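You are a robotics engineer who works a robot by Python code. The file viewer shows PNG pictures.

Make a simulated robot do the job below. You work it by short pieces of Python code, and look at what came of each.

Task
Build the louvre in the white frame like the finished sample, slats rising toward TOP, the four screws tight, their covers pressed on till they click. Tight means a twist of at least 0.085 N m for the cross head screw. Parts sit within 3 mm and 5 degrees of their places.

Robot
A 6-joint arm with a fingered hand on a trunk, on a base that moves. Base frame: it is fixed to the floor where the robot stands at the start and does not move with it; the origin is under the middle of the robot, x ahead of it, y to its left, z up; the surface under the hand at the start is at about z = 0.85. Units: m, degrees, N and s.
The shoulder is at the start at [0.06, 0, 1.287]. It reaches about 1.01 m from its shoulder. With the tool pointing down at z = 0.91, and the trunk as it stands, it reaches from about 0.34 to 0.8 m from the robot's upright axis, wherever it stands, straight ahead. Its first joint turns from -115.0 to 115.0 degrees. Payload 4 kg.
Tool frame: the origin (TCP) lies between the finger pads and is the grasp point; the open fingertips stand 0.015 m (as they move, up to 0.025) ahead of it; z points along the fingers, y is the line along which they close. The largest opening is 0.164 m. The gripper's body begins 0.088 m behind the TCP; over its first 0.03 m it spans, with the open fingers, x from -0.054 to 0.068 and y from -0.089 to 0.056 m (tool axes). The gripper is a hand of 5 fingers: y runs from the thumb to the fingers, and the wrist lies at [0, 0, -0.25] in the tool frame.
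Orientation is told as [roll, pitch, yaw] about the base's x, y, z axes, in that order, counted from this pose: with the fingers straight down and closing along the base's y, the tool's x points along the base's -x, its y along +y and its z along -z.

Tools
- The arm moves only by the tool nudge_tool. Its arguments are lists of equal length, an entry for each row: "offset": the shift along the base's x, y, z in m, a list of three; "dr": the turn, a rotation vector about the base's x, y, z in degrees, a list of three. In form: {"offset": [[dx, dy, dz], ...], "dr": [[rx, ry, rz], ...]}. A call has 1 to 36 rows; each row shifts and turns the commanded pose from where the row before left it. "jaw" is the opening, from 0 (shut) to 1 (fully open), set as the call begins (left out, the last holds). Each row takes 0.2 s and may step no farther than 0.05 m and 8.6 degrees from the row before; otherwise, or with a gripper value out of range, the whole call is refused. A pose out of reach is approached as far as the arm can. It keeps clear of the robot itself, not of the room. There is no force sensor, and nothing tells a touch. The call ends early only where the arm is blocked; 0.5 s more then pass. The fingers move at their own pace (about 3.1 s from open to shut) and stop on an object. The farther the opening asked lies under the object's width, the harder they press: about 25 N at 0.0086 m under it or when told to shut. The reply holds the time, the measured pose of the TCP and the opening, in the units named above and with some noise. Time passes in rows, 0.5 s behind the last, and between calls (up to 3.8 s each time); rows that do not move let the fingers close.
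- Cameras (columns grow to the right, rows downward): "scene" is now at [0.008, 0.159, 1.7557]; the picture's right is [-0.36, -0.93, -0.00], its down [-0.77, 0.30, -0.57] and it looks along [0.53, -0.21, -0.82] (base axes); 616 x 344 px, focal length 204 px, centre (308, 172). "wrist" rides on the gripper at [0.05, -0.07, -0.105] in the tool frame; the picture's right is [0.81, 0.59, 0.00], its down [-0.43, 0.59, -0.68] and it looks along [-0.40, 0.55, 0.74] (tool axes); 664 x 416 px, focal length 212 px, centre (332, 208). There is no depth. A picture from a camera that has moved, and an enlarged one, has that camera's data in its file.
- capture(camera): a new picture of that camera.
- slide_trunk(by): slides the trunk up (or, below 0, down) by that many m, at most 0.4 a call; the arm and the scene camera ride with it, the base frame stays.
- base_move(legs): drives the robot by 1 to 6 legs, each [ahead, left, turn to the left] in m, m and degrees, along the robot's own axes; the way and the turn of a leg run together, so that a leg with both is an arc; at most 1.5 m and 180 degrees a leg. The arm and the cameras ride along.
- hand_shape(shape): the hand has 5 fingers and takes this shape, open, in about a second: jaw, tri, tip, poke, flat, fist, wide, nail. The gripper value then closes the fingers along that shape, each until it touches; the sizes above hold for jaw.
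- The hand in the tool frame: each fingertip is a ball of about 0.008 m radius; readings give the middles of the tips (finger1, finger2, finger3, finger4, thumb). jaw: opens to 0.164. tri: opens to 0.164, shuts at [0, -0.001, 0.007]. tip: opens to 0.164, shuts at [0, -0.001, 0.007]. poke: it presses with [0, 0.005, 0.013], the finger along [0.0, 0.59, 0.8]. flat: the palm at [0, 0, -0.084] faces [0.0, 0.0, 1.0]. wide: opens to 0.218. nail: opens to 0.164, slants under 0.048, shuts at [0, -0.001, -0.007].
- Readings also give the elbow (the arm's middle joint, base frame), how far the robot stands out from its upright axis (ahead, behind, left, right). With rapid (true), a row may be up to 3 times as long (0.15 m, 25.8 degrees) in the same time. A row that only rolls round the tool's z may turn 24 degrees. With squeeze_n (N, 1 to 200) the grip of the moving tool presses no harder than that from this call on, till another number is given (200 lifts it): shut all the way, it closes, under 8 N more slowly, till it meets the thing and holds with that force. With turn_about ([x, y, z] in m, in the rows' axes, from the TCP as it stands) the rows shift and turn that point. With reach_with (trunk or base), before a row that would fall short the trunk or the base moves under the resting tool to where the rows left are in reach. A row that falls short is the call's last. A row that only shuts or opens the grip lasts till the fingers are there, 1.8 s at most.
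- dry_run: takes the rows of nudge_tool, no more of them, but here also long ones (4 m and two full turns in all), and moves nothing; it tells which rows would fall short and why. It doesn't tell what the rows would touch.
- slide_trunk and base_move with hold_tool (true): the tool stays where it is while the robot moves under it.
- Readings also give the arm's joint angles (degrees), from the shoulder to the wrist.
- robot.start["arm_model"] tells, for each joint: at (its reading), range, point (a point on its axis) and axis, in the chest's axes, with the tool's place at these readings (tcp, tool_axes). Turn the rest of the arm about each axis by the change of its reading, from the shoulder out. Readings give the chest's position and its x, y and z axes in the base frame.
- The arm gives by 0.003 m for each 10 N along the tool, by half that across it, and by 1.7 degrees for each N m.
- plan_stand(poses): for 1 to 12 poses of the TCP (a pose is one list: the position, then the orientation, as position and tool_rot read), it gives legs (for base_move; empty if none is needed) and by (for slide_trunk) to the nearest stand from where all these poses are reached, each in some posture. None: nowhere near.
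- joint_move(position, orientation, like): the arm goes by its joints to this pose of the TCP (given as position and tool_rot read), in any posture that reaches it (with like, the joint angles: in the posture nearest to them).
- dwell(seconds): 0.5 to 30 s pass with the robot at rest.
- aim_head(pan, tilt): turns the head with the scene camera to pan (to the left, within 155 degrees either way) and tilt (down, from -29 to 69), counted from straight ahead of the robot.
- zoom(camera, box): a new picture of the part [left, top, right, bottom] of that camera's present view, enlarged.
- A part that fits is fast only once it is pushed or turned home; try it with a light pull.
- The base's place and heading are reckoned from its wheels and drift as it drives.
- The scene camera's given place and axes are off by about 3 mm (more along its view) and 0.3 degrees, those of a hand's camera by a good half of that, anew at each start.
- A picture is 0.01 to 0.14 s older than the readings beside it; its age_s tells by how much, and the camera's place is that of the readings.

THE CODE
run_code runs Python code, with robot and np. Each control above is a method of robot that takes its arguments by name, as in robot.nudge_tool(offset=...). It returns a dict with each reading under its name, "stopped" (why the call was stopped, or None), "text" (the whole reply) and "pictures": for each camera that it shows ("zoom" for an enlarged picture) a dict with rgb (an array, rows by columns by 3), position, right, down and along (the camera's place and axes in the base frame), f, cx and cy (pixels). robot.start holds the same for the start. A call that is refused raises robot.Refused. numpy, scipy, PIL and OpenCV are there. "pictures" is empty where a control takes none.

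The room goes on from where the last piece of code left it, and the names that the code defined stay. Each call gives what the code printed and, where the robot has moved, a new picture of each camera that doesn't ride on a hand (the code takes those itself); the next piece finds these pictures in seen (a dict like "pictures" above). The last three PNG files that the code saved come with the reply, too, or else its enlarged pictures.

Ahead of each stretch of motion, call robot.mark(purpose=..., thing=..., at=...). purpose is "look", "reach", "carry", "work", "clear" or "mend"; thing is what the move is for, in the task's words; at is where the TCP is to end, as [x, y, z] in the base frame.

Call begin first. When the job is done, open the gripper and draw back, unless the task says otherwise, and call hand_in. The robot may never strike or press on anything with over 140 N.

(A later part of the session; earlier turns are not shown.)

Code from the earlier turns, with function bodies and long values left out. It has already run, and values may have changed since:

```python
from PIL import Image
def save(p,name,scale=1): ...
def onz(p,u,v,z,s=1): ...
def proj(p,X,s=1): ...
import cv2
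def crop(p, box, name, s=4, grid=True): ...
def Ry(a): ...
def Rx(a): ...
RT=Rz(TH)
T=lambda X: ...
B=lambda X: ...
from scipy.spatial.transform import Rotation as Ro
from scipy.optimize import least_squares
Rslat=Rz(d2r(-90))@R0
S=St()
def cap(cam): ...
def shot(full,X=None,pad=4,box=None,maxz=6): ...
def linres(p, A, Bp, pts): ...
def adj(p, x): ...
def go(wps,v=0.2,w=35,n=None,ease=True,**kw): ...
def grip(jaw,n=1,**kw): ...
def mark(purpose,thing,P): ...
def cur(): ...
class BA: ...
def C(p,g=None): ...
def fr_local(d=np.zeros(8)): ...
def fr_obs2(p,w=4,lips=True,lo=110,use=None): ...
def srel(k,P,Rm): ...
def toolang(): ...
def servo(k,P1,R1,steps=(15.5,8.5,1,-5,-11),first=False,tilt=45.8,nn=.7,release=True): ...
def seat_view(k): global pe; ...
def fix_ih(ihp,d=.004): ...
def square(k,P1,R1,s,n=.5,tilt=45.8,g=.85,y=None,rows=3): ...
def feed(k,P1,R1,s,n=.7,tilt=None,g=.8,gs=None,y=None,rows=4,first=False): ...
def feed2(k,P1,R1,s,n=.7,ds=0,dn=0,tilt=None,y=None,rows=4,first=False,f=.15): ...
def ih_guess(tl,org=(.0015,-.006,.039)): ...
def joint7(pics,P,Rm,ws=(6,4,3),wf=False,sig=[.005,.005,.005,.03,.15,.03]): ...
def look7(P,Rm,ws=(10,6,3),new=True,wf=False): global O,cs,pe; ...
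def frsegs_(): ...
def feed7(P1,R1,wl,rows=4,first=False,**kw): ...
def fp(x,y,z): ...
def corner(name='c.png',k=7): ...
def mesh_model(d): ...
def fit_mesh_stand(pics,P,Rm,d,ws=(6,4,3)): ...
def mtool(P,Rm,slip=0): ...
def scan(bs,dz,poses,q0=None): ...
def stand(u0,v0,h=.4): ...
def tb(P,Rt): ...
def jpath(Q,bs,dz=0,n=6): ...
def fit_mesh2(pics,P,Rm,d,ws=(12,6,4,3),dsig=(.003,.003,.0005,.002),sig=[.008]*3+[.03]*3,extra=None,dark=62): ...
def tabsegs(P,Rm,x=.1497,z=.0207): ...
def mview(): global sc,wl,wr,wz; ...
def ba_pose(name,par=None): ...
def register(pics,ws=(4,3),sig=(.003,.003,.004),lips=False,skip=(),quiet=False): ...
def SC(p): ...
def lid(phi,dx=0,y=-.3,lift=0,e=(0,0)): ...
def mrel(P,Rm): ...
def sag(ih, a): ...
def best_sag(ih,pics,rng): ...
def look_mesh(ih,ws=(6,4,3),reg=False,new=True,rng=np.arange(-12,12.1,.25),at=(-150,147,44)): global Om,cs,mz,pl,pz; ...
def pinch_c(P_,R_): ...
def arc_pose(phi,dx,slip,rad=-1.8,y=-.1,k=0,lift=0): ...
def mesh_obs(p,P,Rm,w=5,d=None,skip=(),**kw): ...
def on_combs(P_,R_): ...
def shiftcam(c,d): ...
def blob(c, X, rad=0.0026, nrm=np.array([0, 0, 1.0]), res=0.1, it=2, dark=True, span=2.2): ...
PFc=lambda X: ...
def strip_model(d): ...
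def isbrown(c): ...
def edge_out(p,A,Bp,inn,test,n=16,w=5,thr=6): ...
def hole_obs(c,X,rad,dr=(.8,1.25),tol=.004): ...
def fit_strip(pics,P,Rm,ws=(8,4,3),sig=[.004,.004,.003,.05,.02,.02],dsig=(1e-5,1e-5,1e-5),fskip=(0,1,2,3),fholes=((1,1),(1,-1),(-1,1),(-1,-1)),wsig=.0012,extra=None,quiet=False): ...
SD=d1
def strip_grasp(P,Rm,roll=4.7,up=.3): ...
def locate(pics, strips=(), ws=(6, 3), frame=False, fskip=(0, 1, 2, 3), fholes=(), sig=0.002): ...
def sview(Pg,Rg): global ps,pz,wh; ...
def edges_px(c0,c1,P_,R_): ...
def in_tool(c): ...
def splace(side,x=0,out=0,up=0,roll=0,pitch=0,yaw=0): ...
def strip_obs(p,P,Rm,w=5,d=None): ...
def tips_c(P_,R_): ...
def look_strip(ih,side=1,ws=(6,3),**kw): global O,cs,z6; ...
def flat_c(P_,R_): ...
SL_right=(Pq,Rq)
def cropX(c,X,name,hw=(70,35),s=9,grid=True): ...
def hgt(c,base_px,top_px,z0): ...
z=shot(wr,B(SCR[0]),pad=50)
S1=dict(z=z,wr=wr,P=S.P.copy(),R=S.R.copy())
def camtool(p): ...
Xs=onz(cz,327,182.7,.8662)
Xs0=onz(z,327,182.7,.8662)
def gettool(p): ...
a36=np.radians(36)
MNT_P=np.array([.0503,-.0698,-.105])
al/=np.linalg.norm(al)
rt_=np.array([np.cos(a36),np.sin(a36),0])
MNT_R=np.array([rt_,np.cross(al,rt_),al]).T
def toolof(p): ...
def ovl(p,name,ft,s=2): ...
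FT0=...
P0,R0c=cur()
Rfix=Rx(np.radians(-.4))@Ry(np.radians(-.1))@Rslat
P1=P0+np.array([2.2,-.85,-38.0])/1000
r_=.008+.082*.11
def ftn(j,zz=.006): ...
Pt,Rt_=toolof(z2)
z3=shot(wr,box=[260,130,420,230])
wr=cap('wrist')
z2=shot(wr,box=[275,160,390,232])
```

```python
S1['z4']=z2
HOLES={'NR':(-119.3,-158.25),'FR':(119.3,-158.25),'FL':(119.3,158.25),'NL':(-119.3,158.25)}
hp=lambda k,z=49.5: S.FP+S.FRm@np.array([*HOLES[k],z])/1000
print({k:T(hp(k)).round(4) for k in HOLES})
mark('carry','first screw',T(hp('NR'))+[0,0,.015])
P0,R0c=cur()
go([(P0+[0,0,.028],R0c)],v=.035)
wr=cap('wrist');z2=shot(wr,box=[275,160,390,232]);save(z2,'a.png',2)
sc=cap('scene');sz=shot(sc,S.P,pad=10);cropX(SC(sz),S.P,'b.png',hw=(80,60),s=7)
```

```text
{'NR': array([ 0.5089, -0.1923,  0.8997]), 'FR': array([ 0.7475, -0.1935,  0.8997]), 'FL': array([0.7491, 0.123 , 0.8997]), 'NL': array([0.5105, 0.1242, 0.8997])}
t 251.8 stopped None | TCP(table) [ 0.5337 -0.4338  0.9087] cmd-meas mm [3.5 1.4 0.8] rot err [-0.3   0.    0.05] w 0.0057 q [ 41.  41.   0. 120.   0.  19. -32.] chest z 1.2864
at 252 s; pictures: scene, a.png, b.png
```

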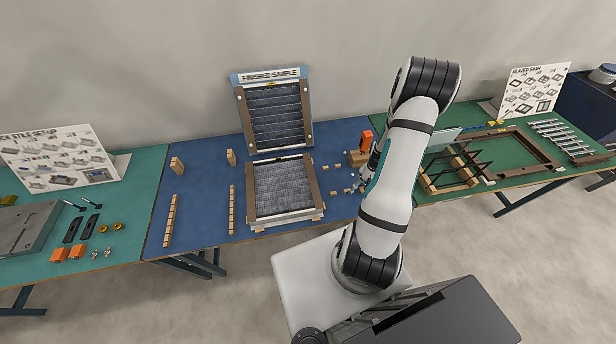

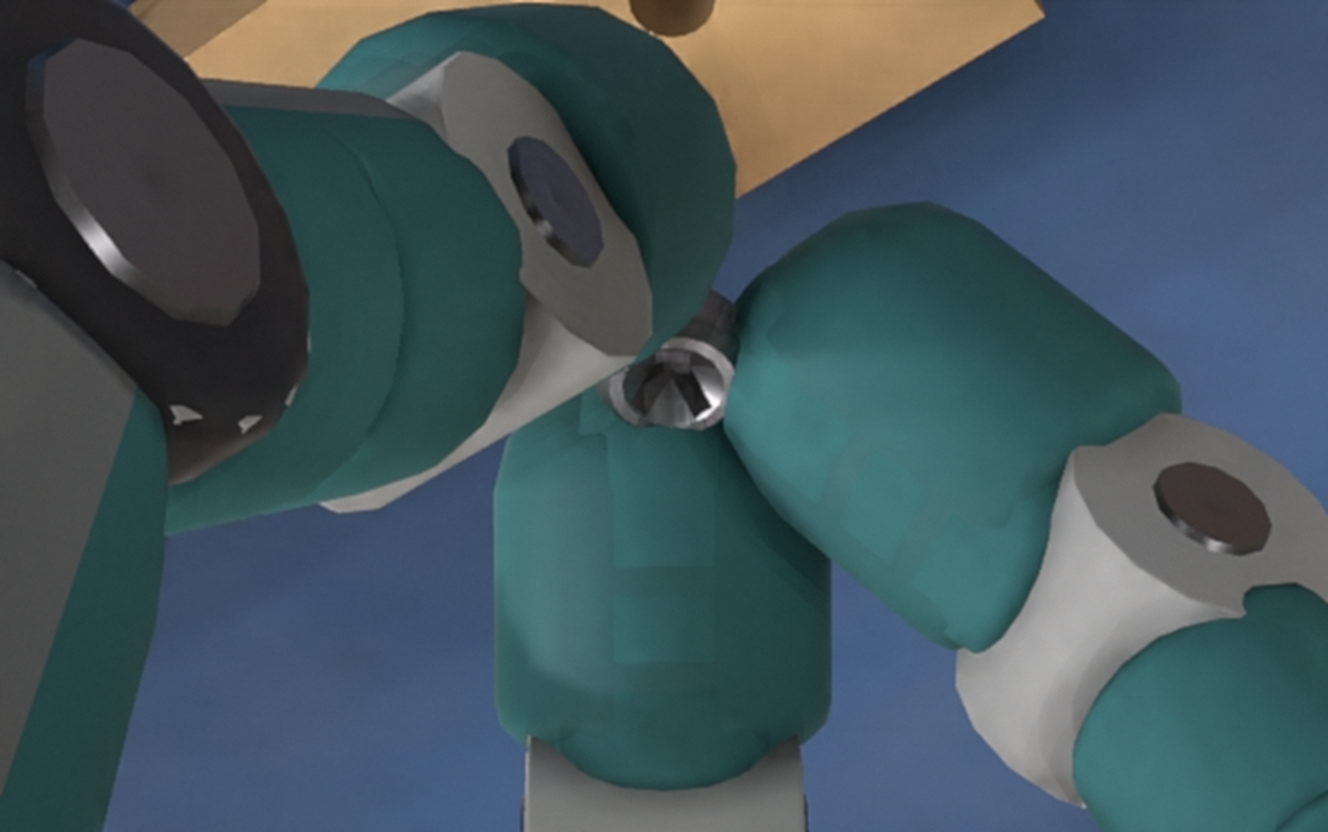

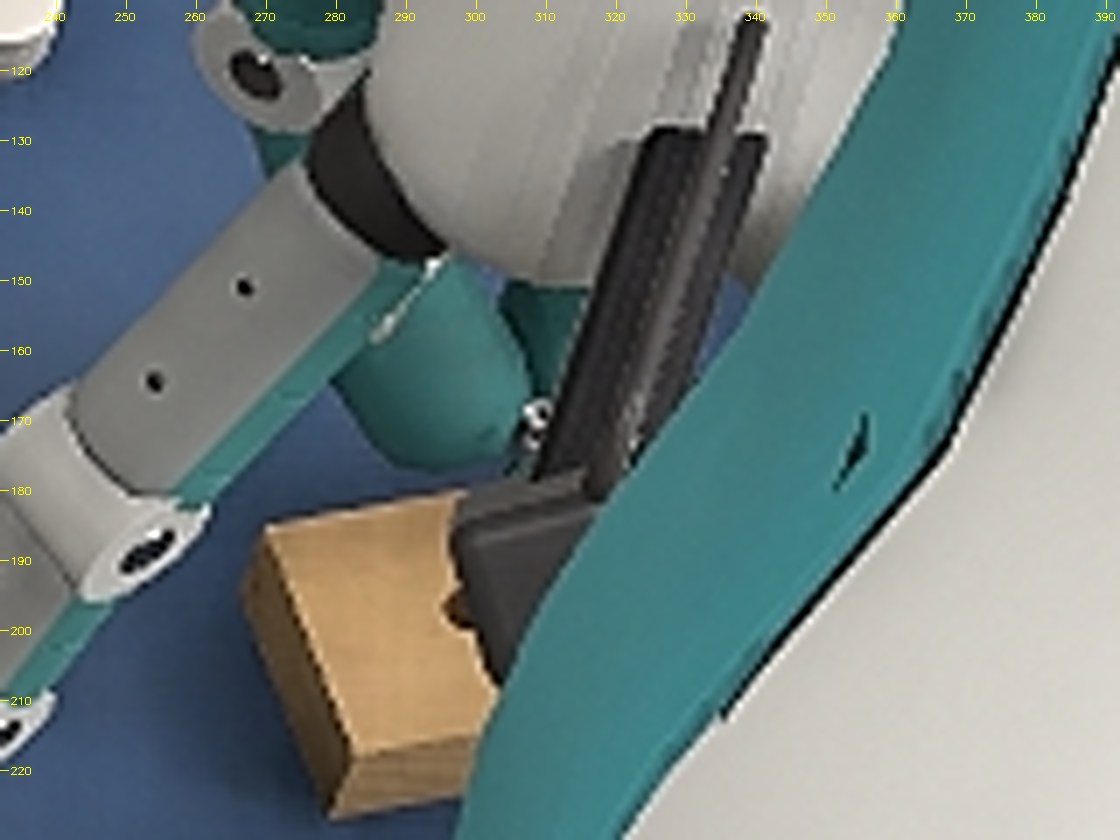

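```python
S1['z5']=z2
WX=np.array([-0.0005,0.001,0.0008,0.0006,0.0016,-0.0007])
CW=lambda p:adj(p,WX)
z3=shot(wr,box=[278,120,389,190]);c=CW(z3);cropX(c,B([.5335,-.435,.8662]),'a.png',hw=(40,35),s=12)
crop(z2,(285,125,385,230),'b.png',9)
crop(S1['z2'],(285,125,385,230),'c.png',9)
```

```text
at 252 s; pictures: a.png, b.png, c.png
```

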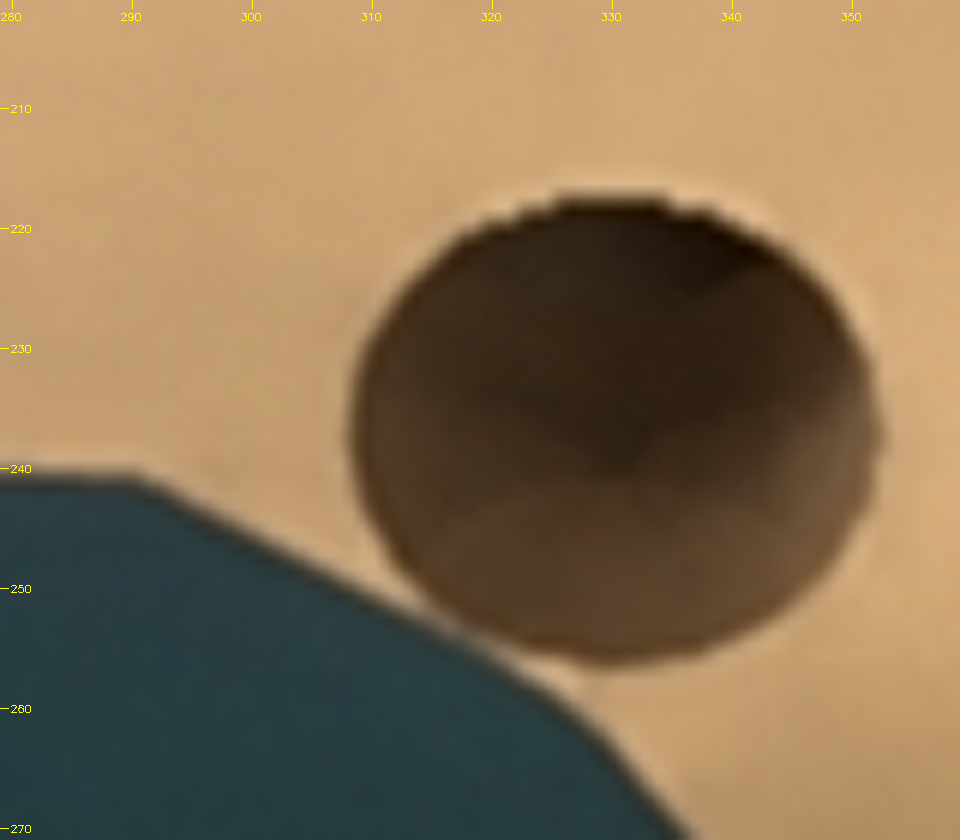

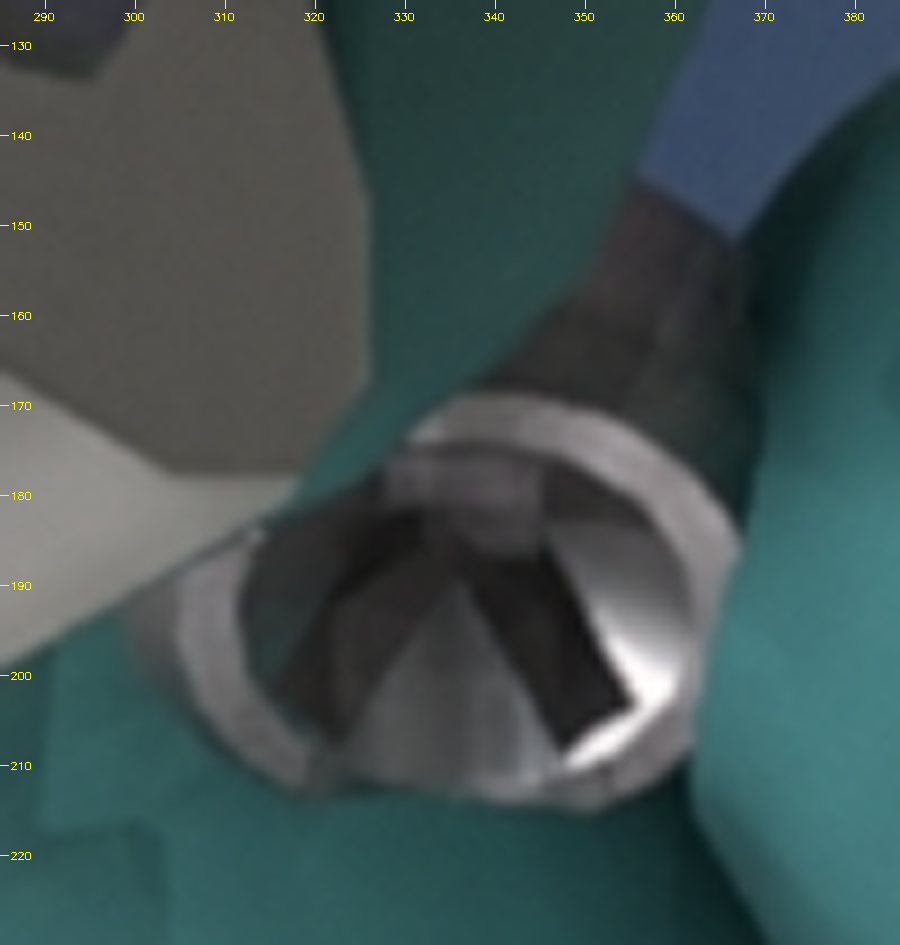

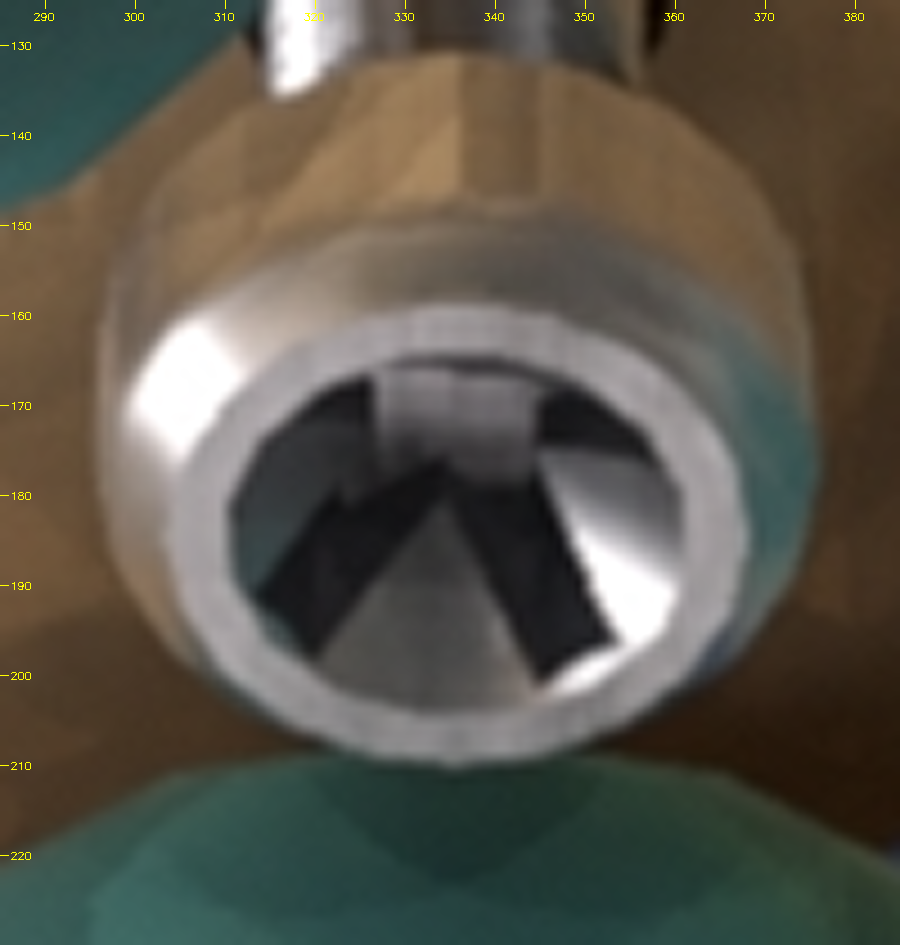

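```python
Pt,Rt_=toolof(z3);Xh=onz(c,330.2,236.8,.8662);print('block hole in tool',(Rt_.T@(Xh-Pt)*1000).round(2),T(Pt))
c0=CW(S1['z2']);P_,R_=toolof(S1['z2']);Xh=onz(c0,336,120,.8662);print('before grip',(R_.T@(Xh-P_)*1000).round(2),T(P_))
P0,R0c=cur();H=T(hp('NR'));Ph=H+[.003,.0005,.047]
go([(P0+[-.003,.02,.035],R0c),(Ph+[0,-.05,.014],R0c),(Ph,R0c)],v=.2)
mview();z3=shot(wr,box=[270,110,430,210]);save(z3,'a.png',2);save(wr,'wr.png',2)
```

```text
block hole in tool [ 0.98 -0.78 41.21] [ 0.535  -0.4349  0.9074]
before grip [ 0.12  0.2  15.14] [ 0.5346 -0.4345  0.8813]
t 254.8 stopped None | TCP(table) [ 0.5088 -0.194   0.9452] cmd-meas mm [3.2 2.2 1.5] rot err [-0.3  -0.1   0.05] w 0.0046 q [  8.  29.   0. 137.  -0.  14.   2.] chest z 1.2865
at 255 s; pictures: scene, a.png, wr.png
```

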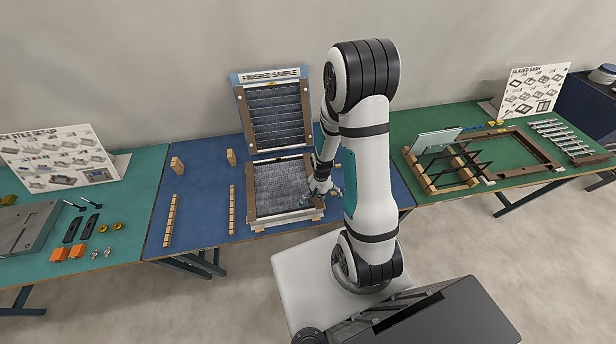

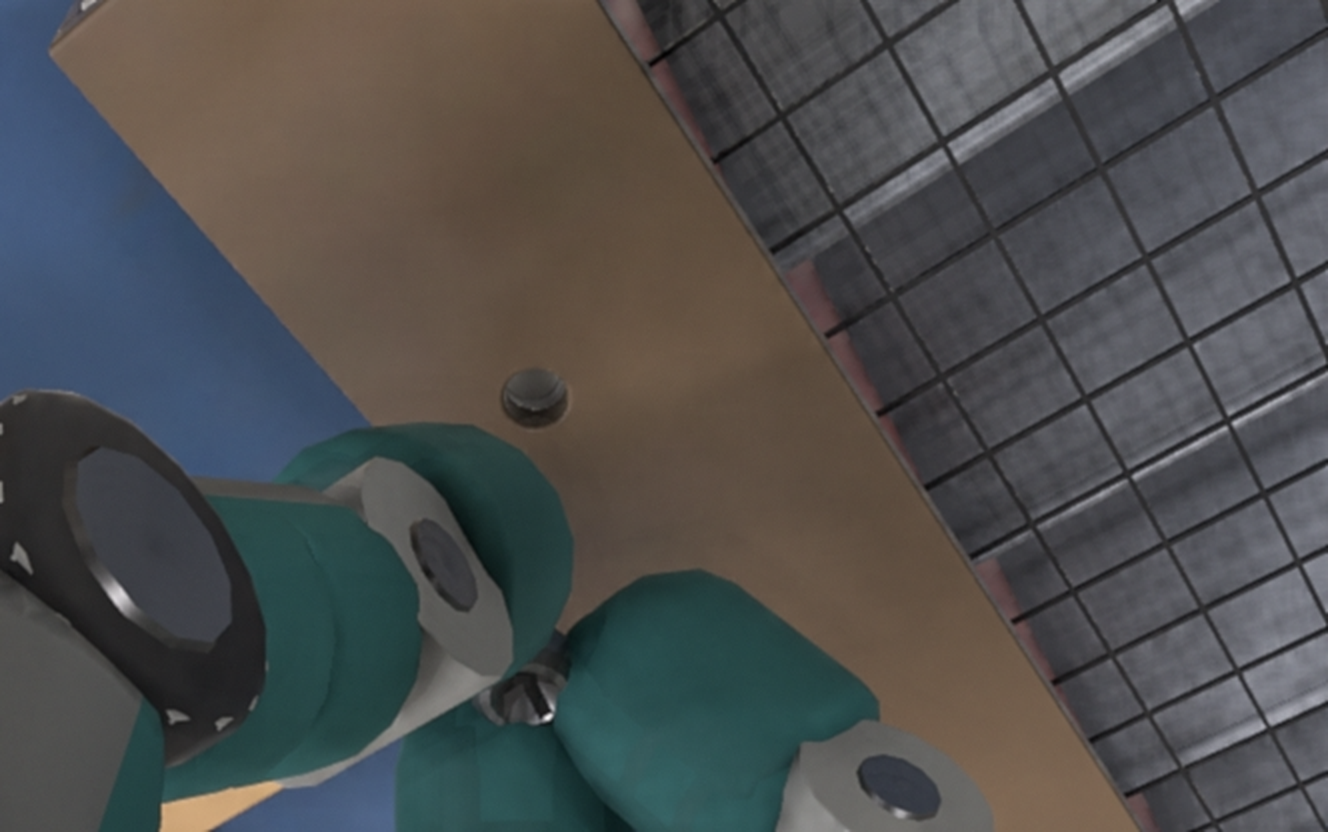

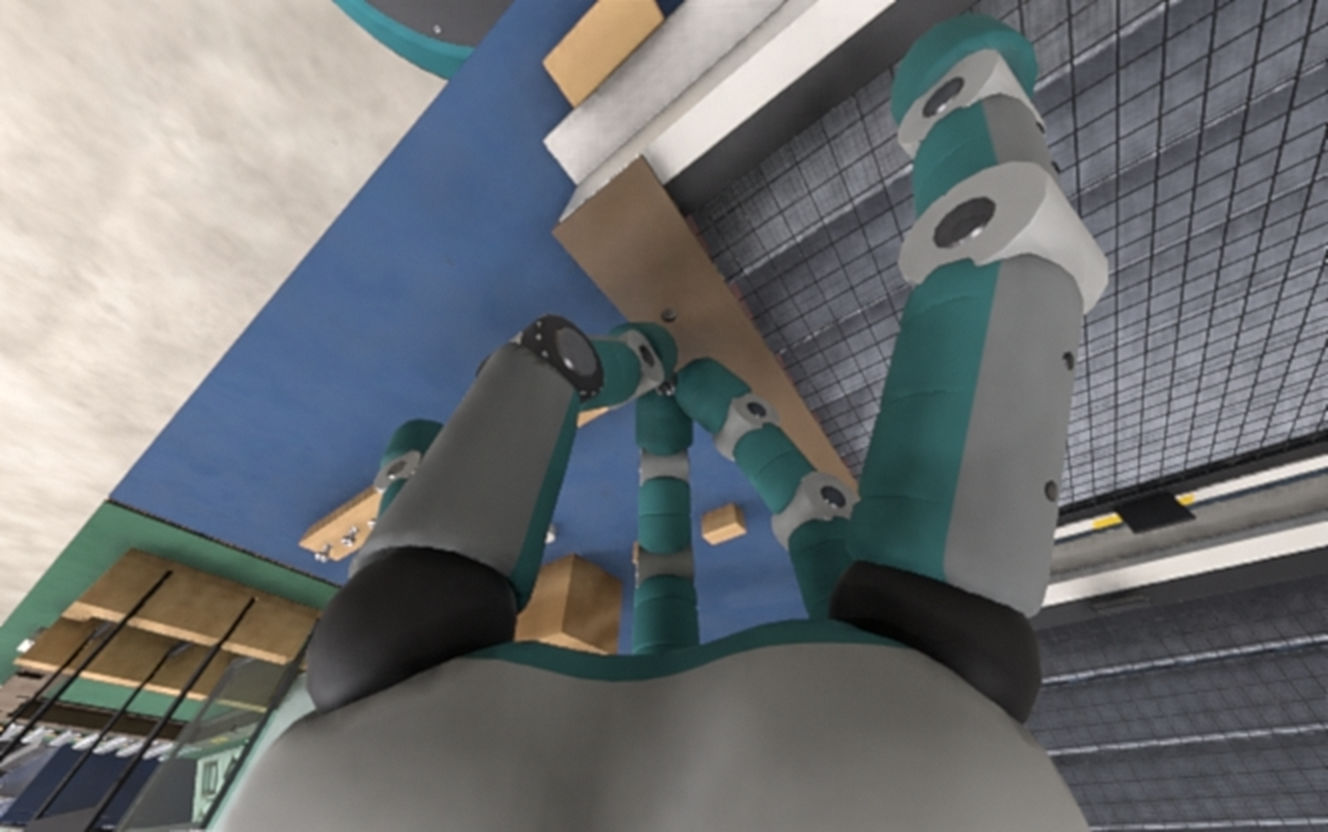

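```python
HB=[275,160,390,232]
z2=shot(wr,box=HB);S1['z6']=z2;S1['hov']=(wr,z3)
def hcmp(ps,name,s=6,box=(290,125,385,230)):
    ims=[]
    for p in ps:
        crop(p,box,'t.png',s);ims.append(np.array(Image.open('t.png')))
    Image.fromarray(np.clip((np.hstack(ims)/255.)**.75*255,0,255).astype(np.uint8)).save(name)
hcmp([S1['z4'],S1['z5'],z2],'b.png',s=5)
z4=shot(wr,box=[278,120,389,190]);c=CW(z4);cropX(c,hp('NR'),'a.png',hw=(45,40),s=10)
print(S.r['fingertips'])
```

```text
[[0.0895, -0.0287, 0.0047], [0.0051, 0.0085, 0.005], [-0.0079, 0.0087, 0.007], [-0.0889, -0.0293, 0.0048], [0.0008, -0.0092, 0.0061]]
at 255 s; pictures: t.png, b.png, a.png
```

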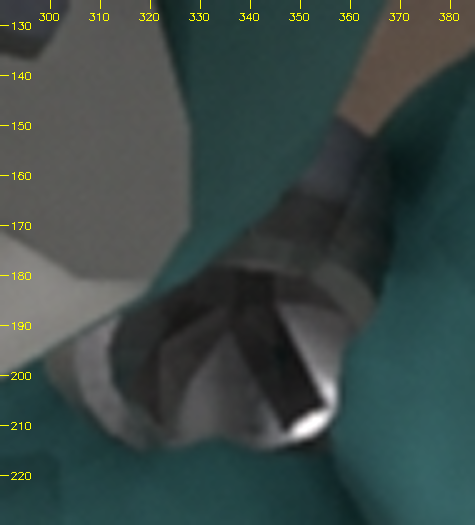

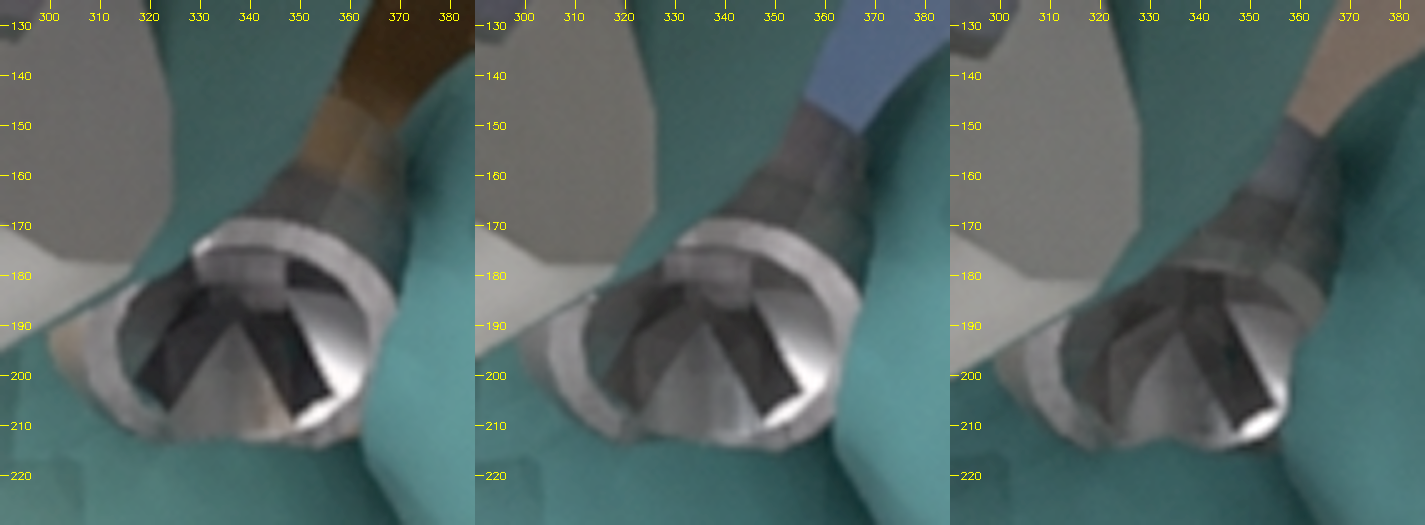

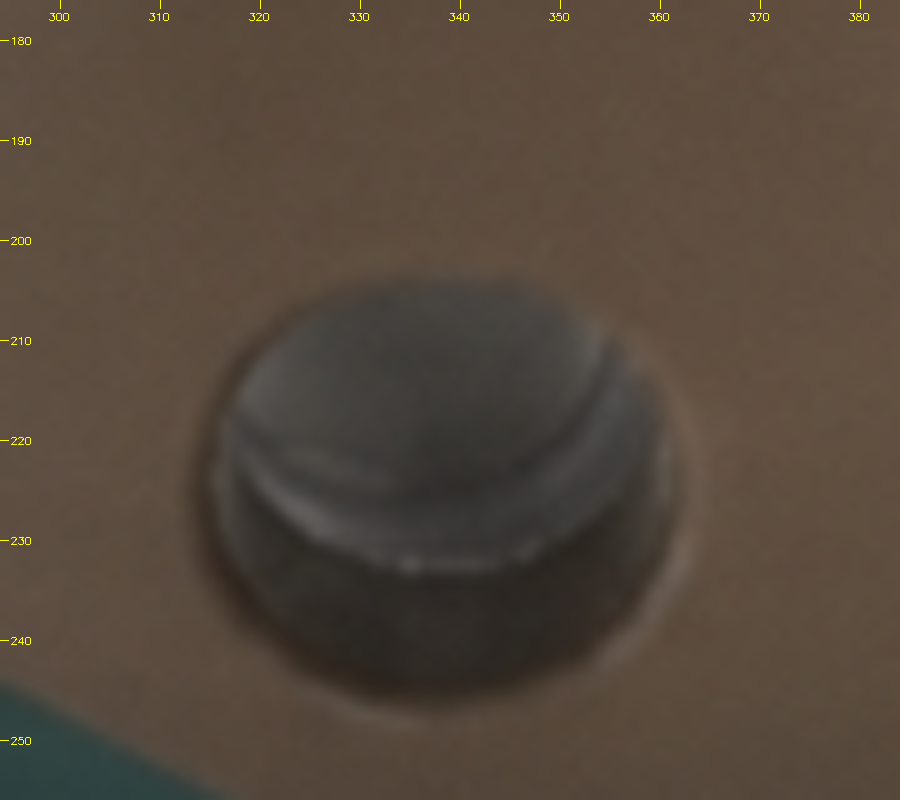

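```python
sz=shot(sc,S.P,pad=10);c=SC(sz);cropX(c,S.P+[0,0,-.015],'a.png',hw=(80,60),s=7)
Pt,Rt_=toolof(z2);print([proj(c,Pt+Rt_@[0,0,t]).round(1) for t in (0,.01,.02,.03)])
hcmp([S1['z2'],z2],'b.png',s=9,box=(295,130,375,220))
```

```text
[array([312.5, 171.1]), array([311.9, 177.5]), array([311.4, 183.7]), array([310.8, 189.8])]
at 255 s; pictures: a.png, t.png, b.png
```

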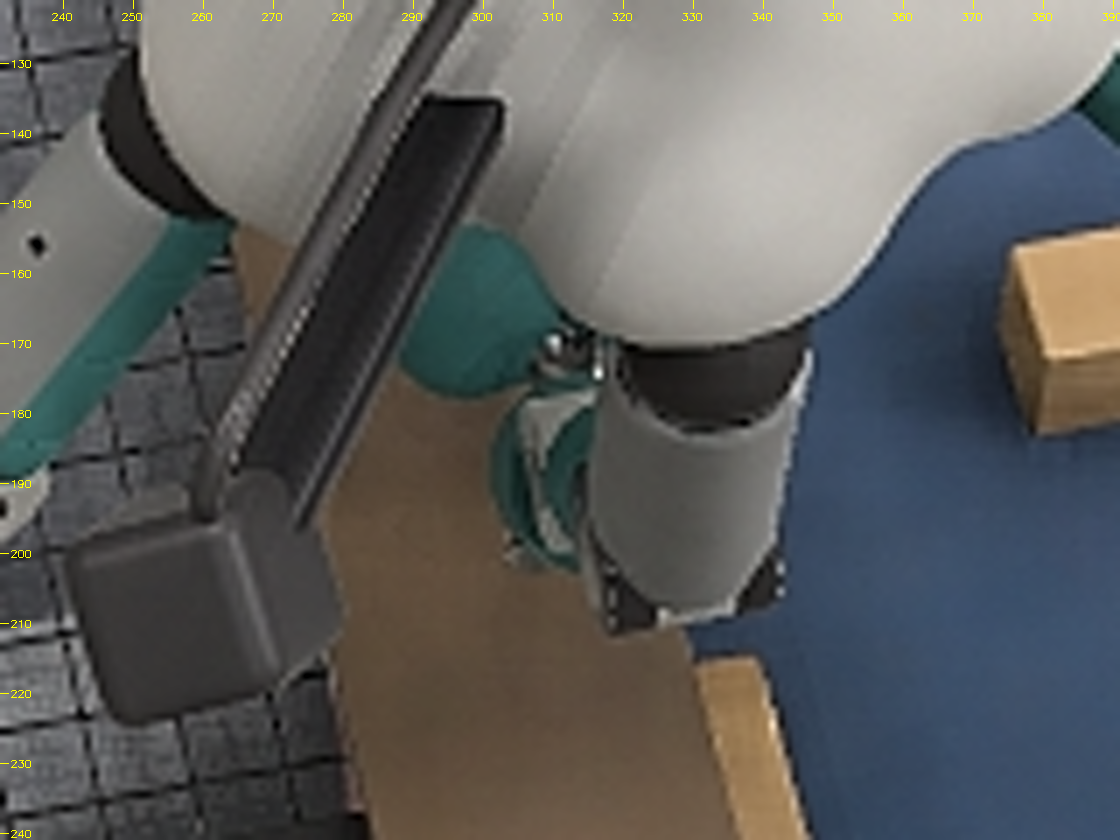

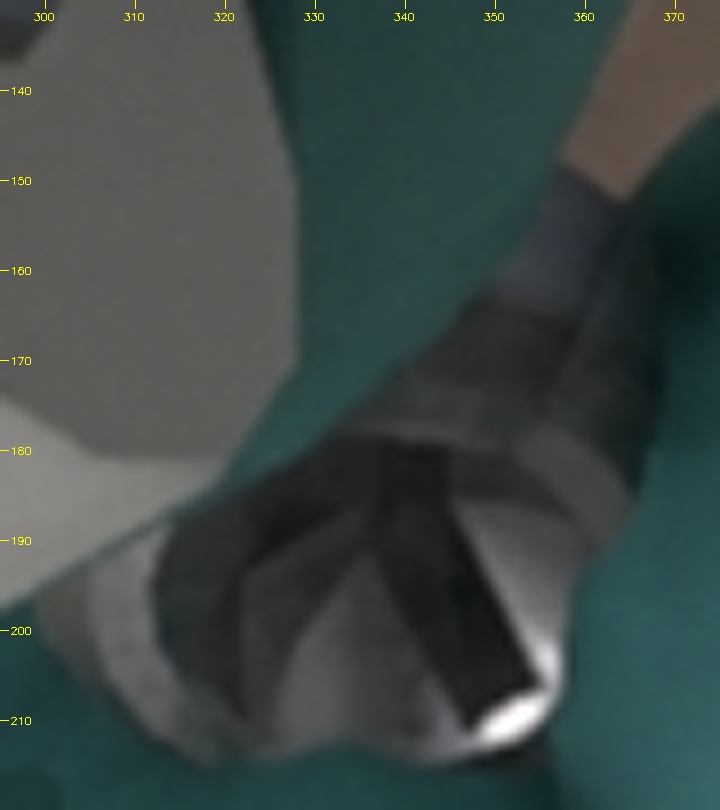

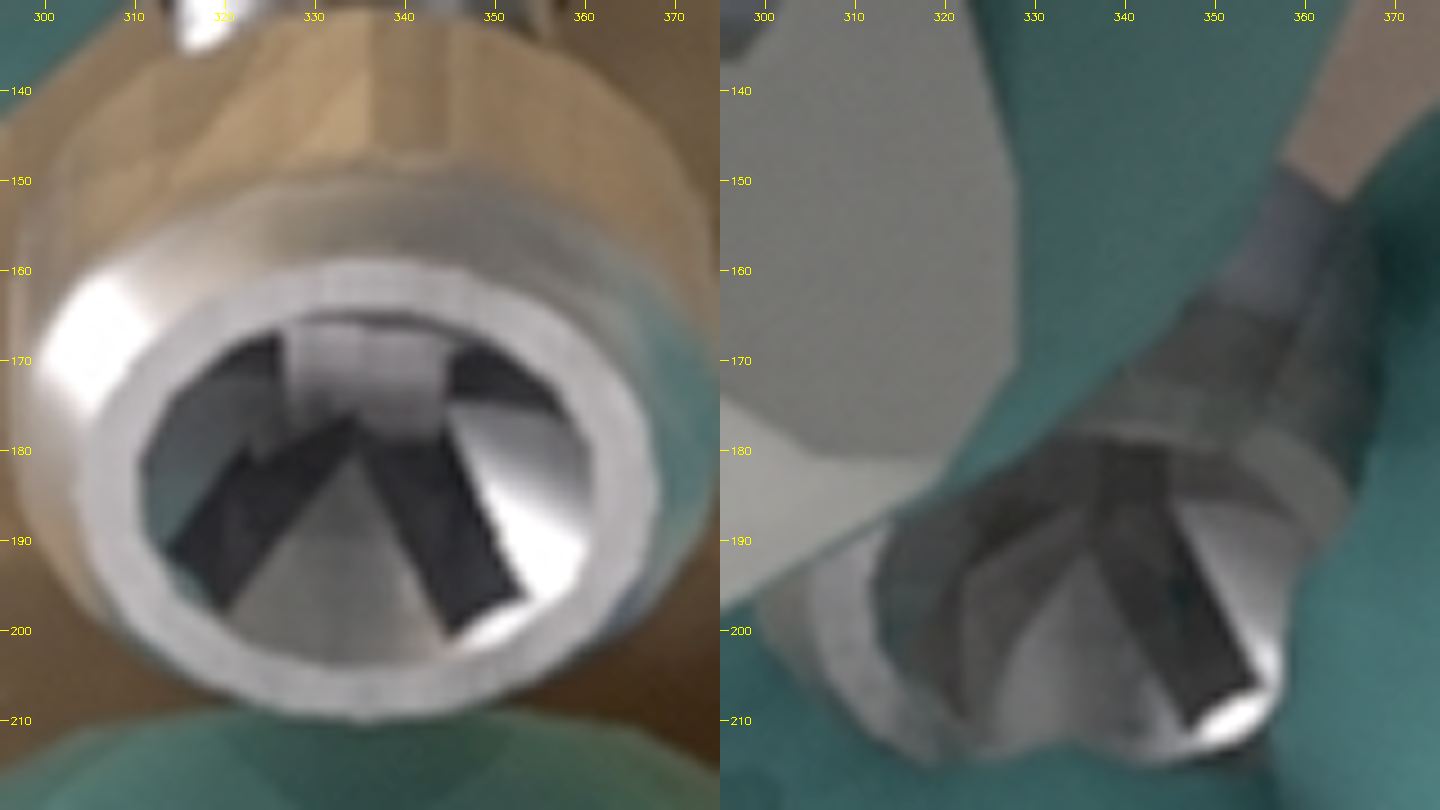

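```python
def toolcam(p):
    # calibrated camera expressed in the tool frame
    c=CW(p);P_,R_=toolof(p);q=dict(c);q['position']=R_.T@(c['position']-P_)
    for k in('right','down','along'):q[k]=R_.T@c[k]
    return q
tc=toolcam(S1['z2'])
ref=dict(A=(353.7,196.4),B=(345.2,201.1),C=(334.1,179.7),D=(344.7,174.8),E=(320.3,198.3),F=(357.8,175.4),L=(356.3,135.3))
now=dict(A=(355.2,206.1),B=(347.8,211.0),C=(336.1,190.9),D=(344.8,185.4),E=(322.6,210.6),F=(358.1,187.2),L=(357.2,147.8))
dep=dict(A=.35,B=.35,E=.35,F=0,C=2,D=2,L=4.4)
ztop=.0030
X0=onz(tc,335.4,184.5,ztop);print(X0*1000)
M={k:onz(tc,*ref[k],ztop+dep[k]/1000)-X0 for k in ref};print({k:(v*1000).round(2) for k,v in M.items()})
th=np.linspace(0,2*np.pi,200)
def ring(r): return np.c_[r*np.cos(th),r*np.sin(th),0*th]
q=proj(tc,X0+ring(.00283));print(q.min(0),q.max(0));q0=q.min(0)
def res(x):
    R_=Ro.from_rotvec(x[3:]/57.3).as_matrix();P_=X0+x[:3]/1000
    q=proj(tc,P_+ring(.00283)@R_.T).min(0)-q0
    return np.r_[np.concatenate([proj(tc,P_+R_@M[k])-now[k] for k in M]),(q-[1.5,14.1])*1.5,x[:3]/3]
o=least_squares(res,np.zeros(6));print(o.x.round(2),o.fun.round(1));print(np.sqrt(np.diag(np.linalg.inv(o.jac.T@o.jac)))*.6)
R_=Ro.from_rotvec(o.x[3:]/57.3).as_matrix();print('tip',((X0+o.x[:3]/1000+R_@[0,0,.022])*1000).round(2))
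```

```text
[-0.1114  0.2977  3.    ]
{'A': array([0.52, 2.83, 0.35]), 'B': array([-0.66,  2.83,  0.35]), 'C': array([-0.63,  0.63,  2.  ]), 'D': array([0.76, 0.77, 2.  ]), 'E': array([-2.71,  0.83,  0.35]), 'F': array([2.77, 0.42, 0.  ]), 'L': array([ 4.02, -1.51,  4.4 ])}
[310.1664 164.3327] [360.6357 204.111 ]
[-1.22  1.94  0.64  2.96  2.78 -2.59] [ 0.2  0.8 -0.5  0.5 -0.3 -0.2  1.2  0.5  0.1 -1.   0.1  0.6 -1.  -0.9  0.1 -0.2 -0.4  0.6  0.2]
[0.3459 0.4835 0.7542 0.9701 1.0297 0.8629]
tip [-0.29  1.08 25.59]
at 255 s; pictures: none, as the robot has not moved
```

```python
def loc2(raw,strips,ws=(8,4),frame=False,fskip=(0,1,2,3),sig=.002,quiet=False):
    pics=[CW(p) for p in raw]
    sg=np.r_[[sig]*3,[.002]*3];x=np.zeros(6);MF=fr_local(BA.par['fdim']);M=strip_model(SD)
    for w in ws:
        cs=[adj(c,x*sg) for c in pics]
        E=[[(P_+R_@M[j][1],P_+R_@M[j][2],q) for P_,R_ in strips for j,q in strip_obs(c,P_,R_,w)]+([(S.FP+S.FRm@MF[j][1],S.FP+S.FRm@MF[j][2],q) for j,q in fr_obs2(c,w=w,lips=False) if j not in fskip] if frame else []) for c in cs]
        def res(x):
            r=np.concatenate([linres(adj(c,x*sg),*e) for c,ee in zip(pics,E) for e in ee])/(.6 if w<5 else 1.5);return np.r_[np.sign(r)*np.sqrt(np.log1p(r*r))*.5,x]
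        o=least_squares(res,x);x=o.x
    cs=[adj(c,x*sg) for c in pics];c0,c1=pics[0],cs[0];A0=np.array([c0['right'],c0['down'],c0['along']]).T;A1_=np.array([c1['right'],c1['down'],c1['along']]).T;dR=A1_@A0.T
    P0_,R0_=toolof(raw[0]);Pt=c1['position']+dR@(P0_-c0['position'])
    if not quiet:
        print('  n',[[len(e[2]) for e in ee] for ee in E],'res',[[round(float(np.median(linres(c,*e))),1) for e in ee] for c,ee in zip(cs,E)])
        print('  true TCP',T(Pt).round(4),'true-pic',(T(Pt-P0_)*1000).round(1),'true-cmd',(T(Pt-S.cP)*1000).round(1),'sd',(np.sqrt(np.diag(np.linalg.inv(o.jac.T@o.jac)))*sg*1000).round(2),'rot-cmd',np.degrees(T(Ro.from_matrix(dR@R0_@S.cR.T).as_rotvec())).round(2))
    return Pt,dR@R0_,cs
print(SD, SL_right)
za=shot(wr,box=[250,60,450,185]);zb_=shot(wr,box=[290,120,480,240])
Pt,Rt_,cs=loc2([z4,za,zb_,z3],[SL_right])
Xa=onz(cs[0],338.4,225,hp('NR')[2]);Xb=onz(cs[0],336,210,hp('NR',46.2)[2]);Xc=onz(cs[0],338.5,213,hp('NR',46.2)[2])
print(PFc(Xa),PFc(Xb),PFc(Xc),'TCP',PFc(Pt))
M=strip_model(SD);im=cv2.resize(za['rgb'],None,fx=2,fy=2,interpolation=cv2.INTER_CUBIC)
for m in M:
    t=np.linspace(0,1,200)[:,None];X=SL_right[0]+(m[1]*(1-t)+m[2]*t)@SL_right[1].T;q=proj(cs[1],X)*2
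    for p_ in q: 
        if 0<p_[0]<im.shape[1] and 0<p_[1]<im.shape[0]: cv2.circle(im,(int(p_[0]),int(p_[1])),1,(255,255,0),-1)
Image.fromarray(im).save('a.png')
```

```text
[ 0.3378  0.0393 -0.0053] (array([ 0.5893, -0.2883,  0.8998]), array([[ 0.9856,  0.1692, -0.0001],
       [-0.1692,  0.9856,  0.    ],
       [ 0.0001, -0.    ,  1.    ]]))
  n [[6, 10], [6, 13, 12], [4, 23], [6, 16]] res [[-0.1, 0.1], [-0.0, 0.6, -0.0], [0.1, -0.0], [0.1, -0.1]]
  true TCP [ 0.5098 -0.1936  0.945 ] true-pic [ 0.4  0.9 -0.1] true-cmd [-2.1 -1.8 -1.7] sd [0.31 0.34 0.26 1.95 1.64 1.35] rot-cmd [ 0.3   0.06 -0.07]
[-118.08 -158.07   49.5 ] [-118.58 -158.08   46.2 ] [-118.02 -158.06   46.2 ] TCP [-118.43 -159.54   94.77]
at 255 s; pictures: a.png
```

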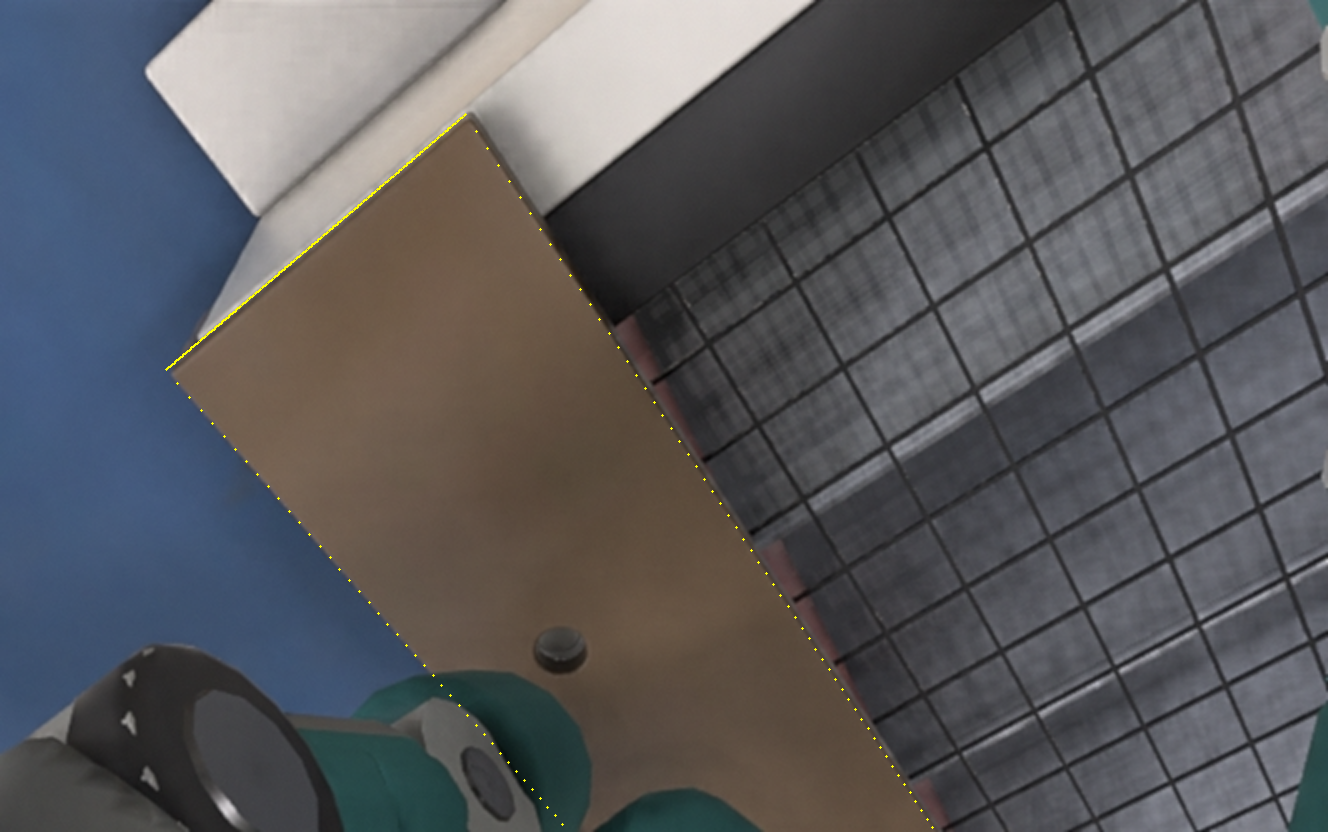

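```python
fw=lambda x,y,z: S.FP+S.FRm@np.array([x,y,z])/1000
TG=(-118.4,-158.08); tipT=np.array([.0002,.0004,.0255])
def cmd_for(Pt,Rt_,Pw,Rw):
    # commanded pose (table) that takes the true pose (Pt,Rt_) to (Pw,Rw), all base
    return T(S.cP+(Pw-Pt)), RT.T@(Rw@Rt_.T@S.cR)
Rw=Ro.from_rotvec(B(np.radians([-2.4,-2.6,0]))).as_matrix()@Rt_
Pw=fw(*TG,49.5+3.5)-Rw@tipT
go([cmd_for(Pt,Rt_,Pw,Rw)],v=.03)
def look_ins(strip,boxes=([250,70,450,195],[290,130,480,250]),quiet=False):
    global wr,zh
    wr=cap('wrist');zh=shot(wr,box=HB);zs=[shot(wr,box=b) for b in boxes]
    Pt,Rt_,cs=loc2(zs+[zh],[strip],quiet=quiet);print('  tip',PFc(Pt+Rt_@tipT),'TCP',PFc(Pt))
    return Pt,Rt_,cs,zs
Pt,Rt_,cs,zs=look_ins(SL_right);S1['z7']=zh
hcmp([S1['z6'],zh],'b.png',s=7,box=(295,130,375,220));save(zs[0],'a.png',2)
```

```text
t 256.1 stopped None | TCP(table) [ 0.5065 -0.1917  0.9298] cmd-meas mm [3.9 2.4 0.6] rot err [-0.4  -0.1   0.08] w 0.0054 q [  5.  31.   0. 138. -17.   9.  22.] chest z 1.2865
  n [[5, 8, 10], [4, 18], [5]] res [[-0.0, -0.2, -0.0], [0.1, 0.1], [-0.1]]
  true TCP [ 0.5074 -0.1911  0.9291] true-pic [ 1.1  1.5 -0.8] true-cmd [-3.  -1.7 -1.3] sd [0.29 0.35 0.39 1.94 1.68 1.46] rot-cmd [ 0.23  0.13 -0.08]
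  tip [-119.3  -158.01   53.41] TCP [-120.85 -157.08   78.85]
at 256 s; pictures: scene, t.png, b.png, a.png
```

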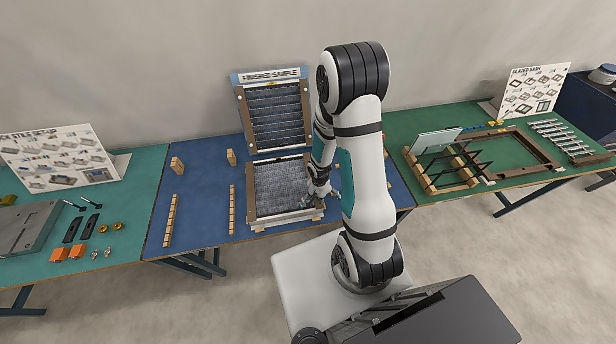

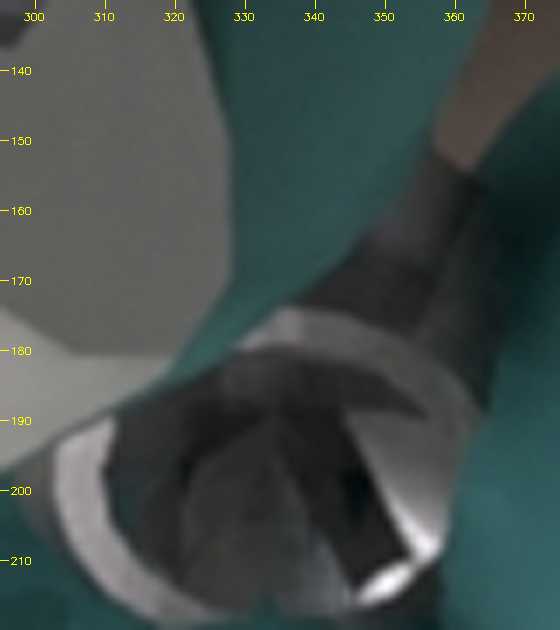

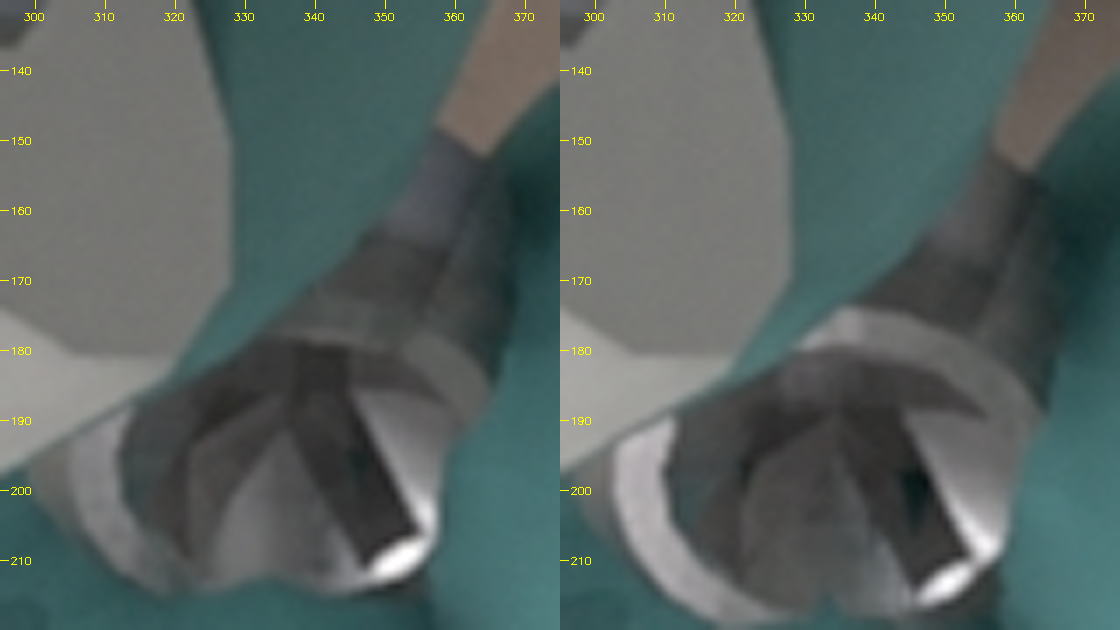

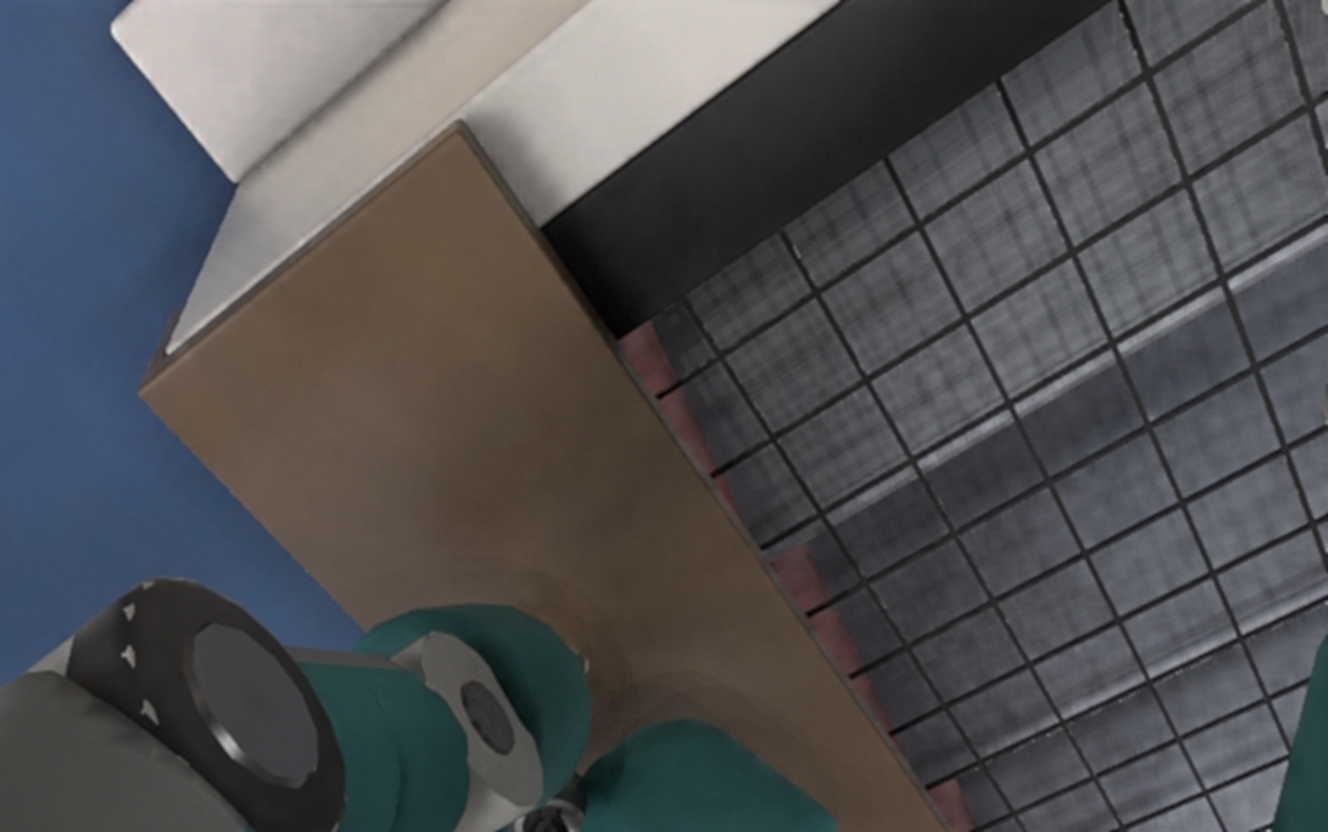

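```python
z4=shot(wr,box=[280,135,391,205]);c=CW(z4)
A0=np.array([CW(zs[0])[k] for k in('right','down','along')]).T;A1_=np.array([cs[0][k] for k in('right','down','along')]).T
def truecam(p,cs0):
    q=dict(p)
    for k in('position','right','down','along'):q[k]=cs0[k]
    return q
c=truecam(z4,cs[0])
im=cv2.resize(z4['rgb'],None,fx=4,fy=4,interpolation=cv2.INTER_CUBIC)
for X in fw(-118.08,-158.07,49.5)+ring(.0032)[::5]:
    q=proj(c,X)*4;cv2.circle(im,(int(q[0]),int(q[1])),1,(255,255,0),-1)
Image.fromarray(np.clip((im[450:1450,900:2000]/255.)**.7*255,0,255).astype(np.uint8)).save('a.png')
print(S.r['fingertips'])
```

```text
[[0.0895, -0.0287, 0.0047], [0.0059, 0.0084, 0.0063], [-0.007, 0.0098, 0.0073], [-0.0889, -0.0293, 0.0048], [0.0008, -0.0092, 0.0061]]
at 256 s; pictures: a.png
```

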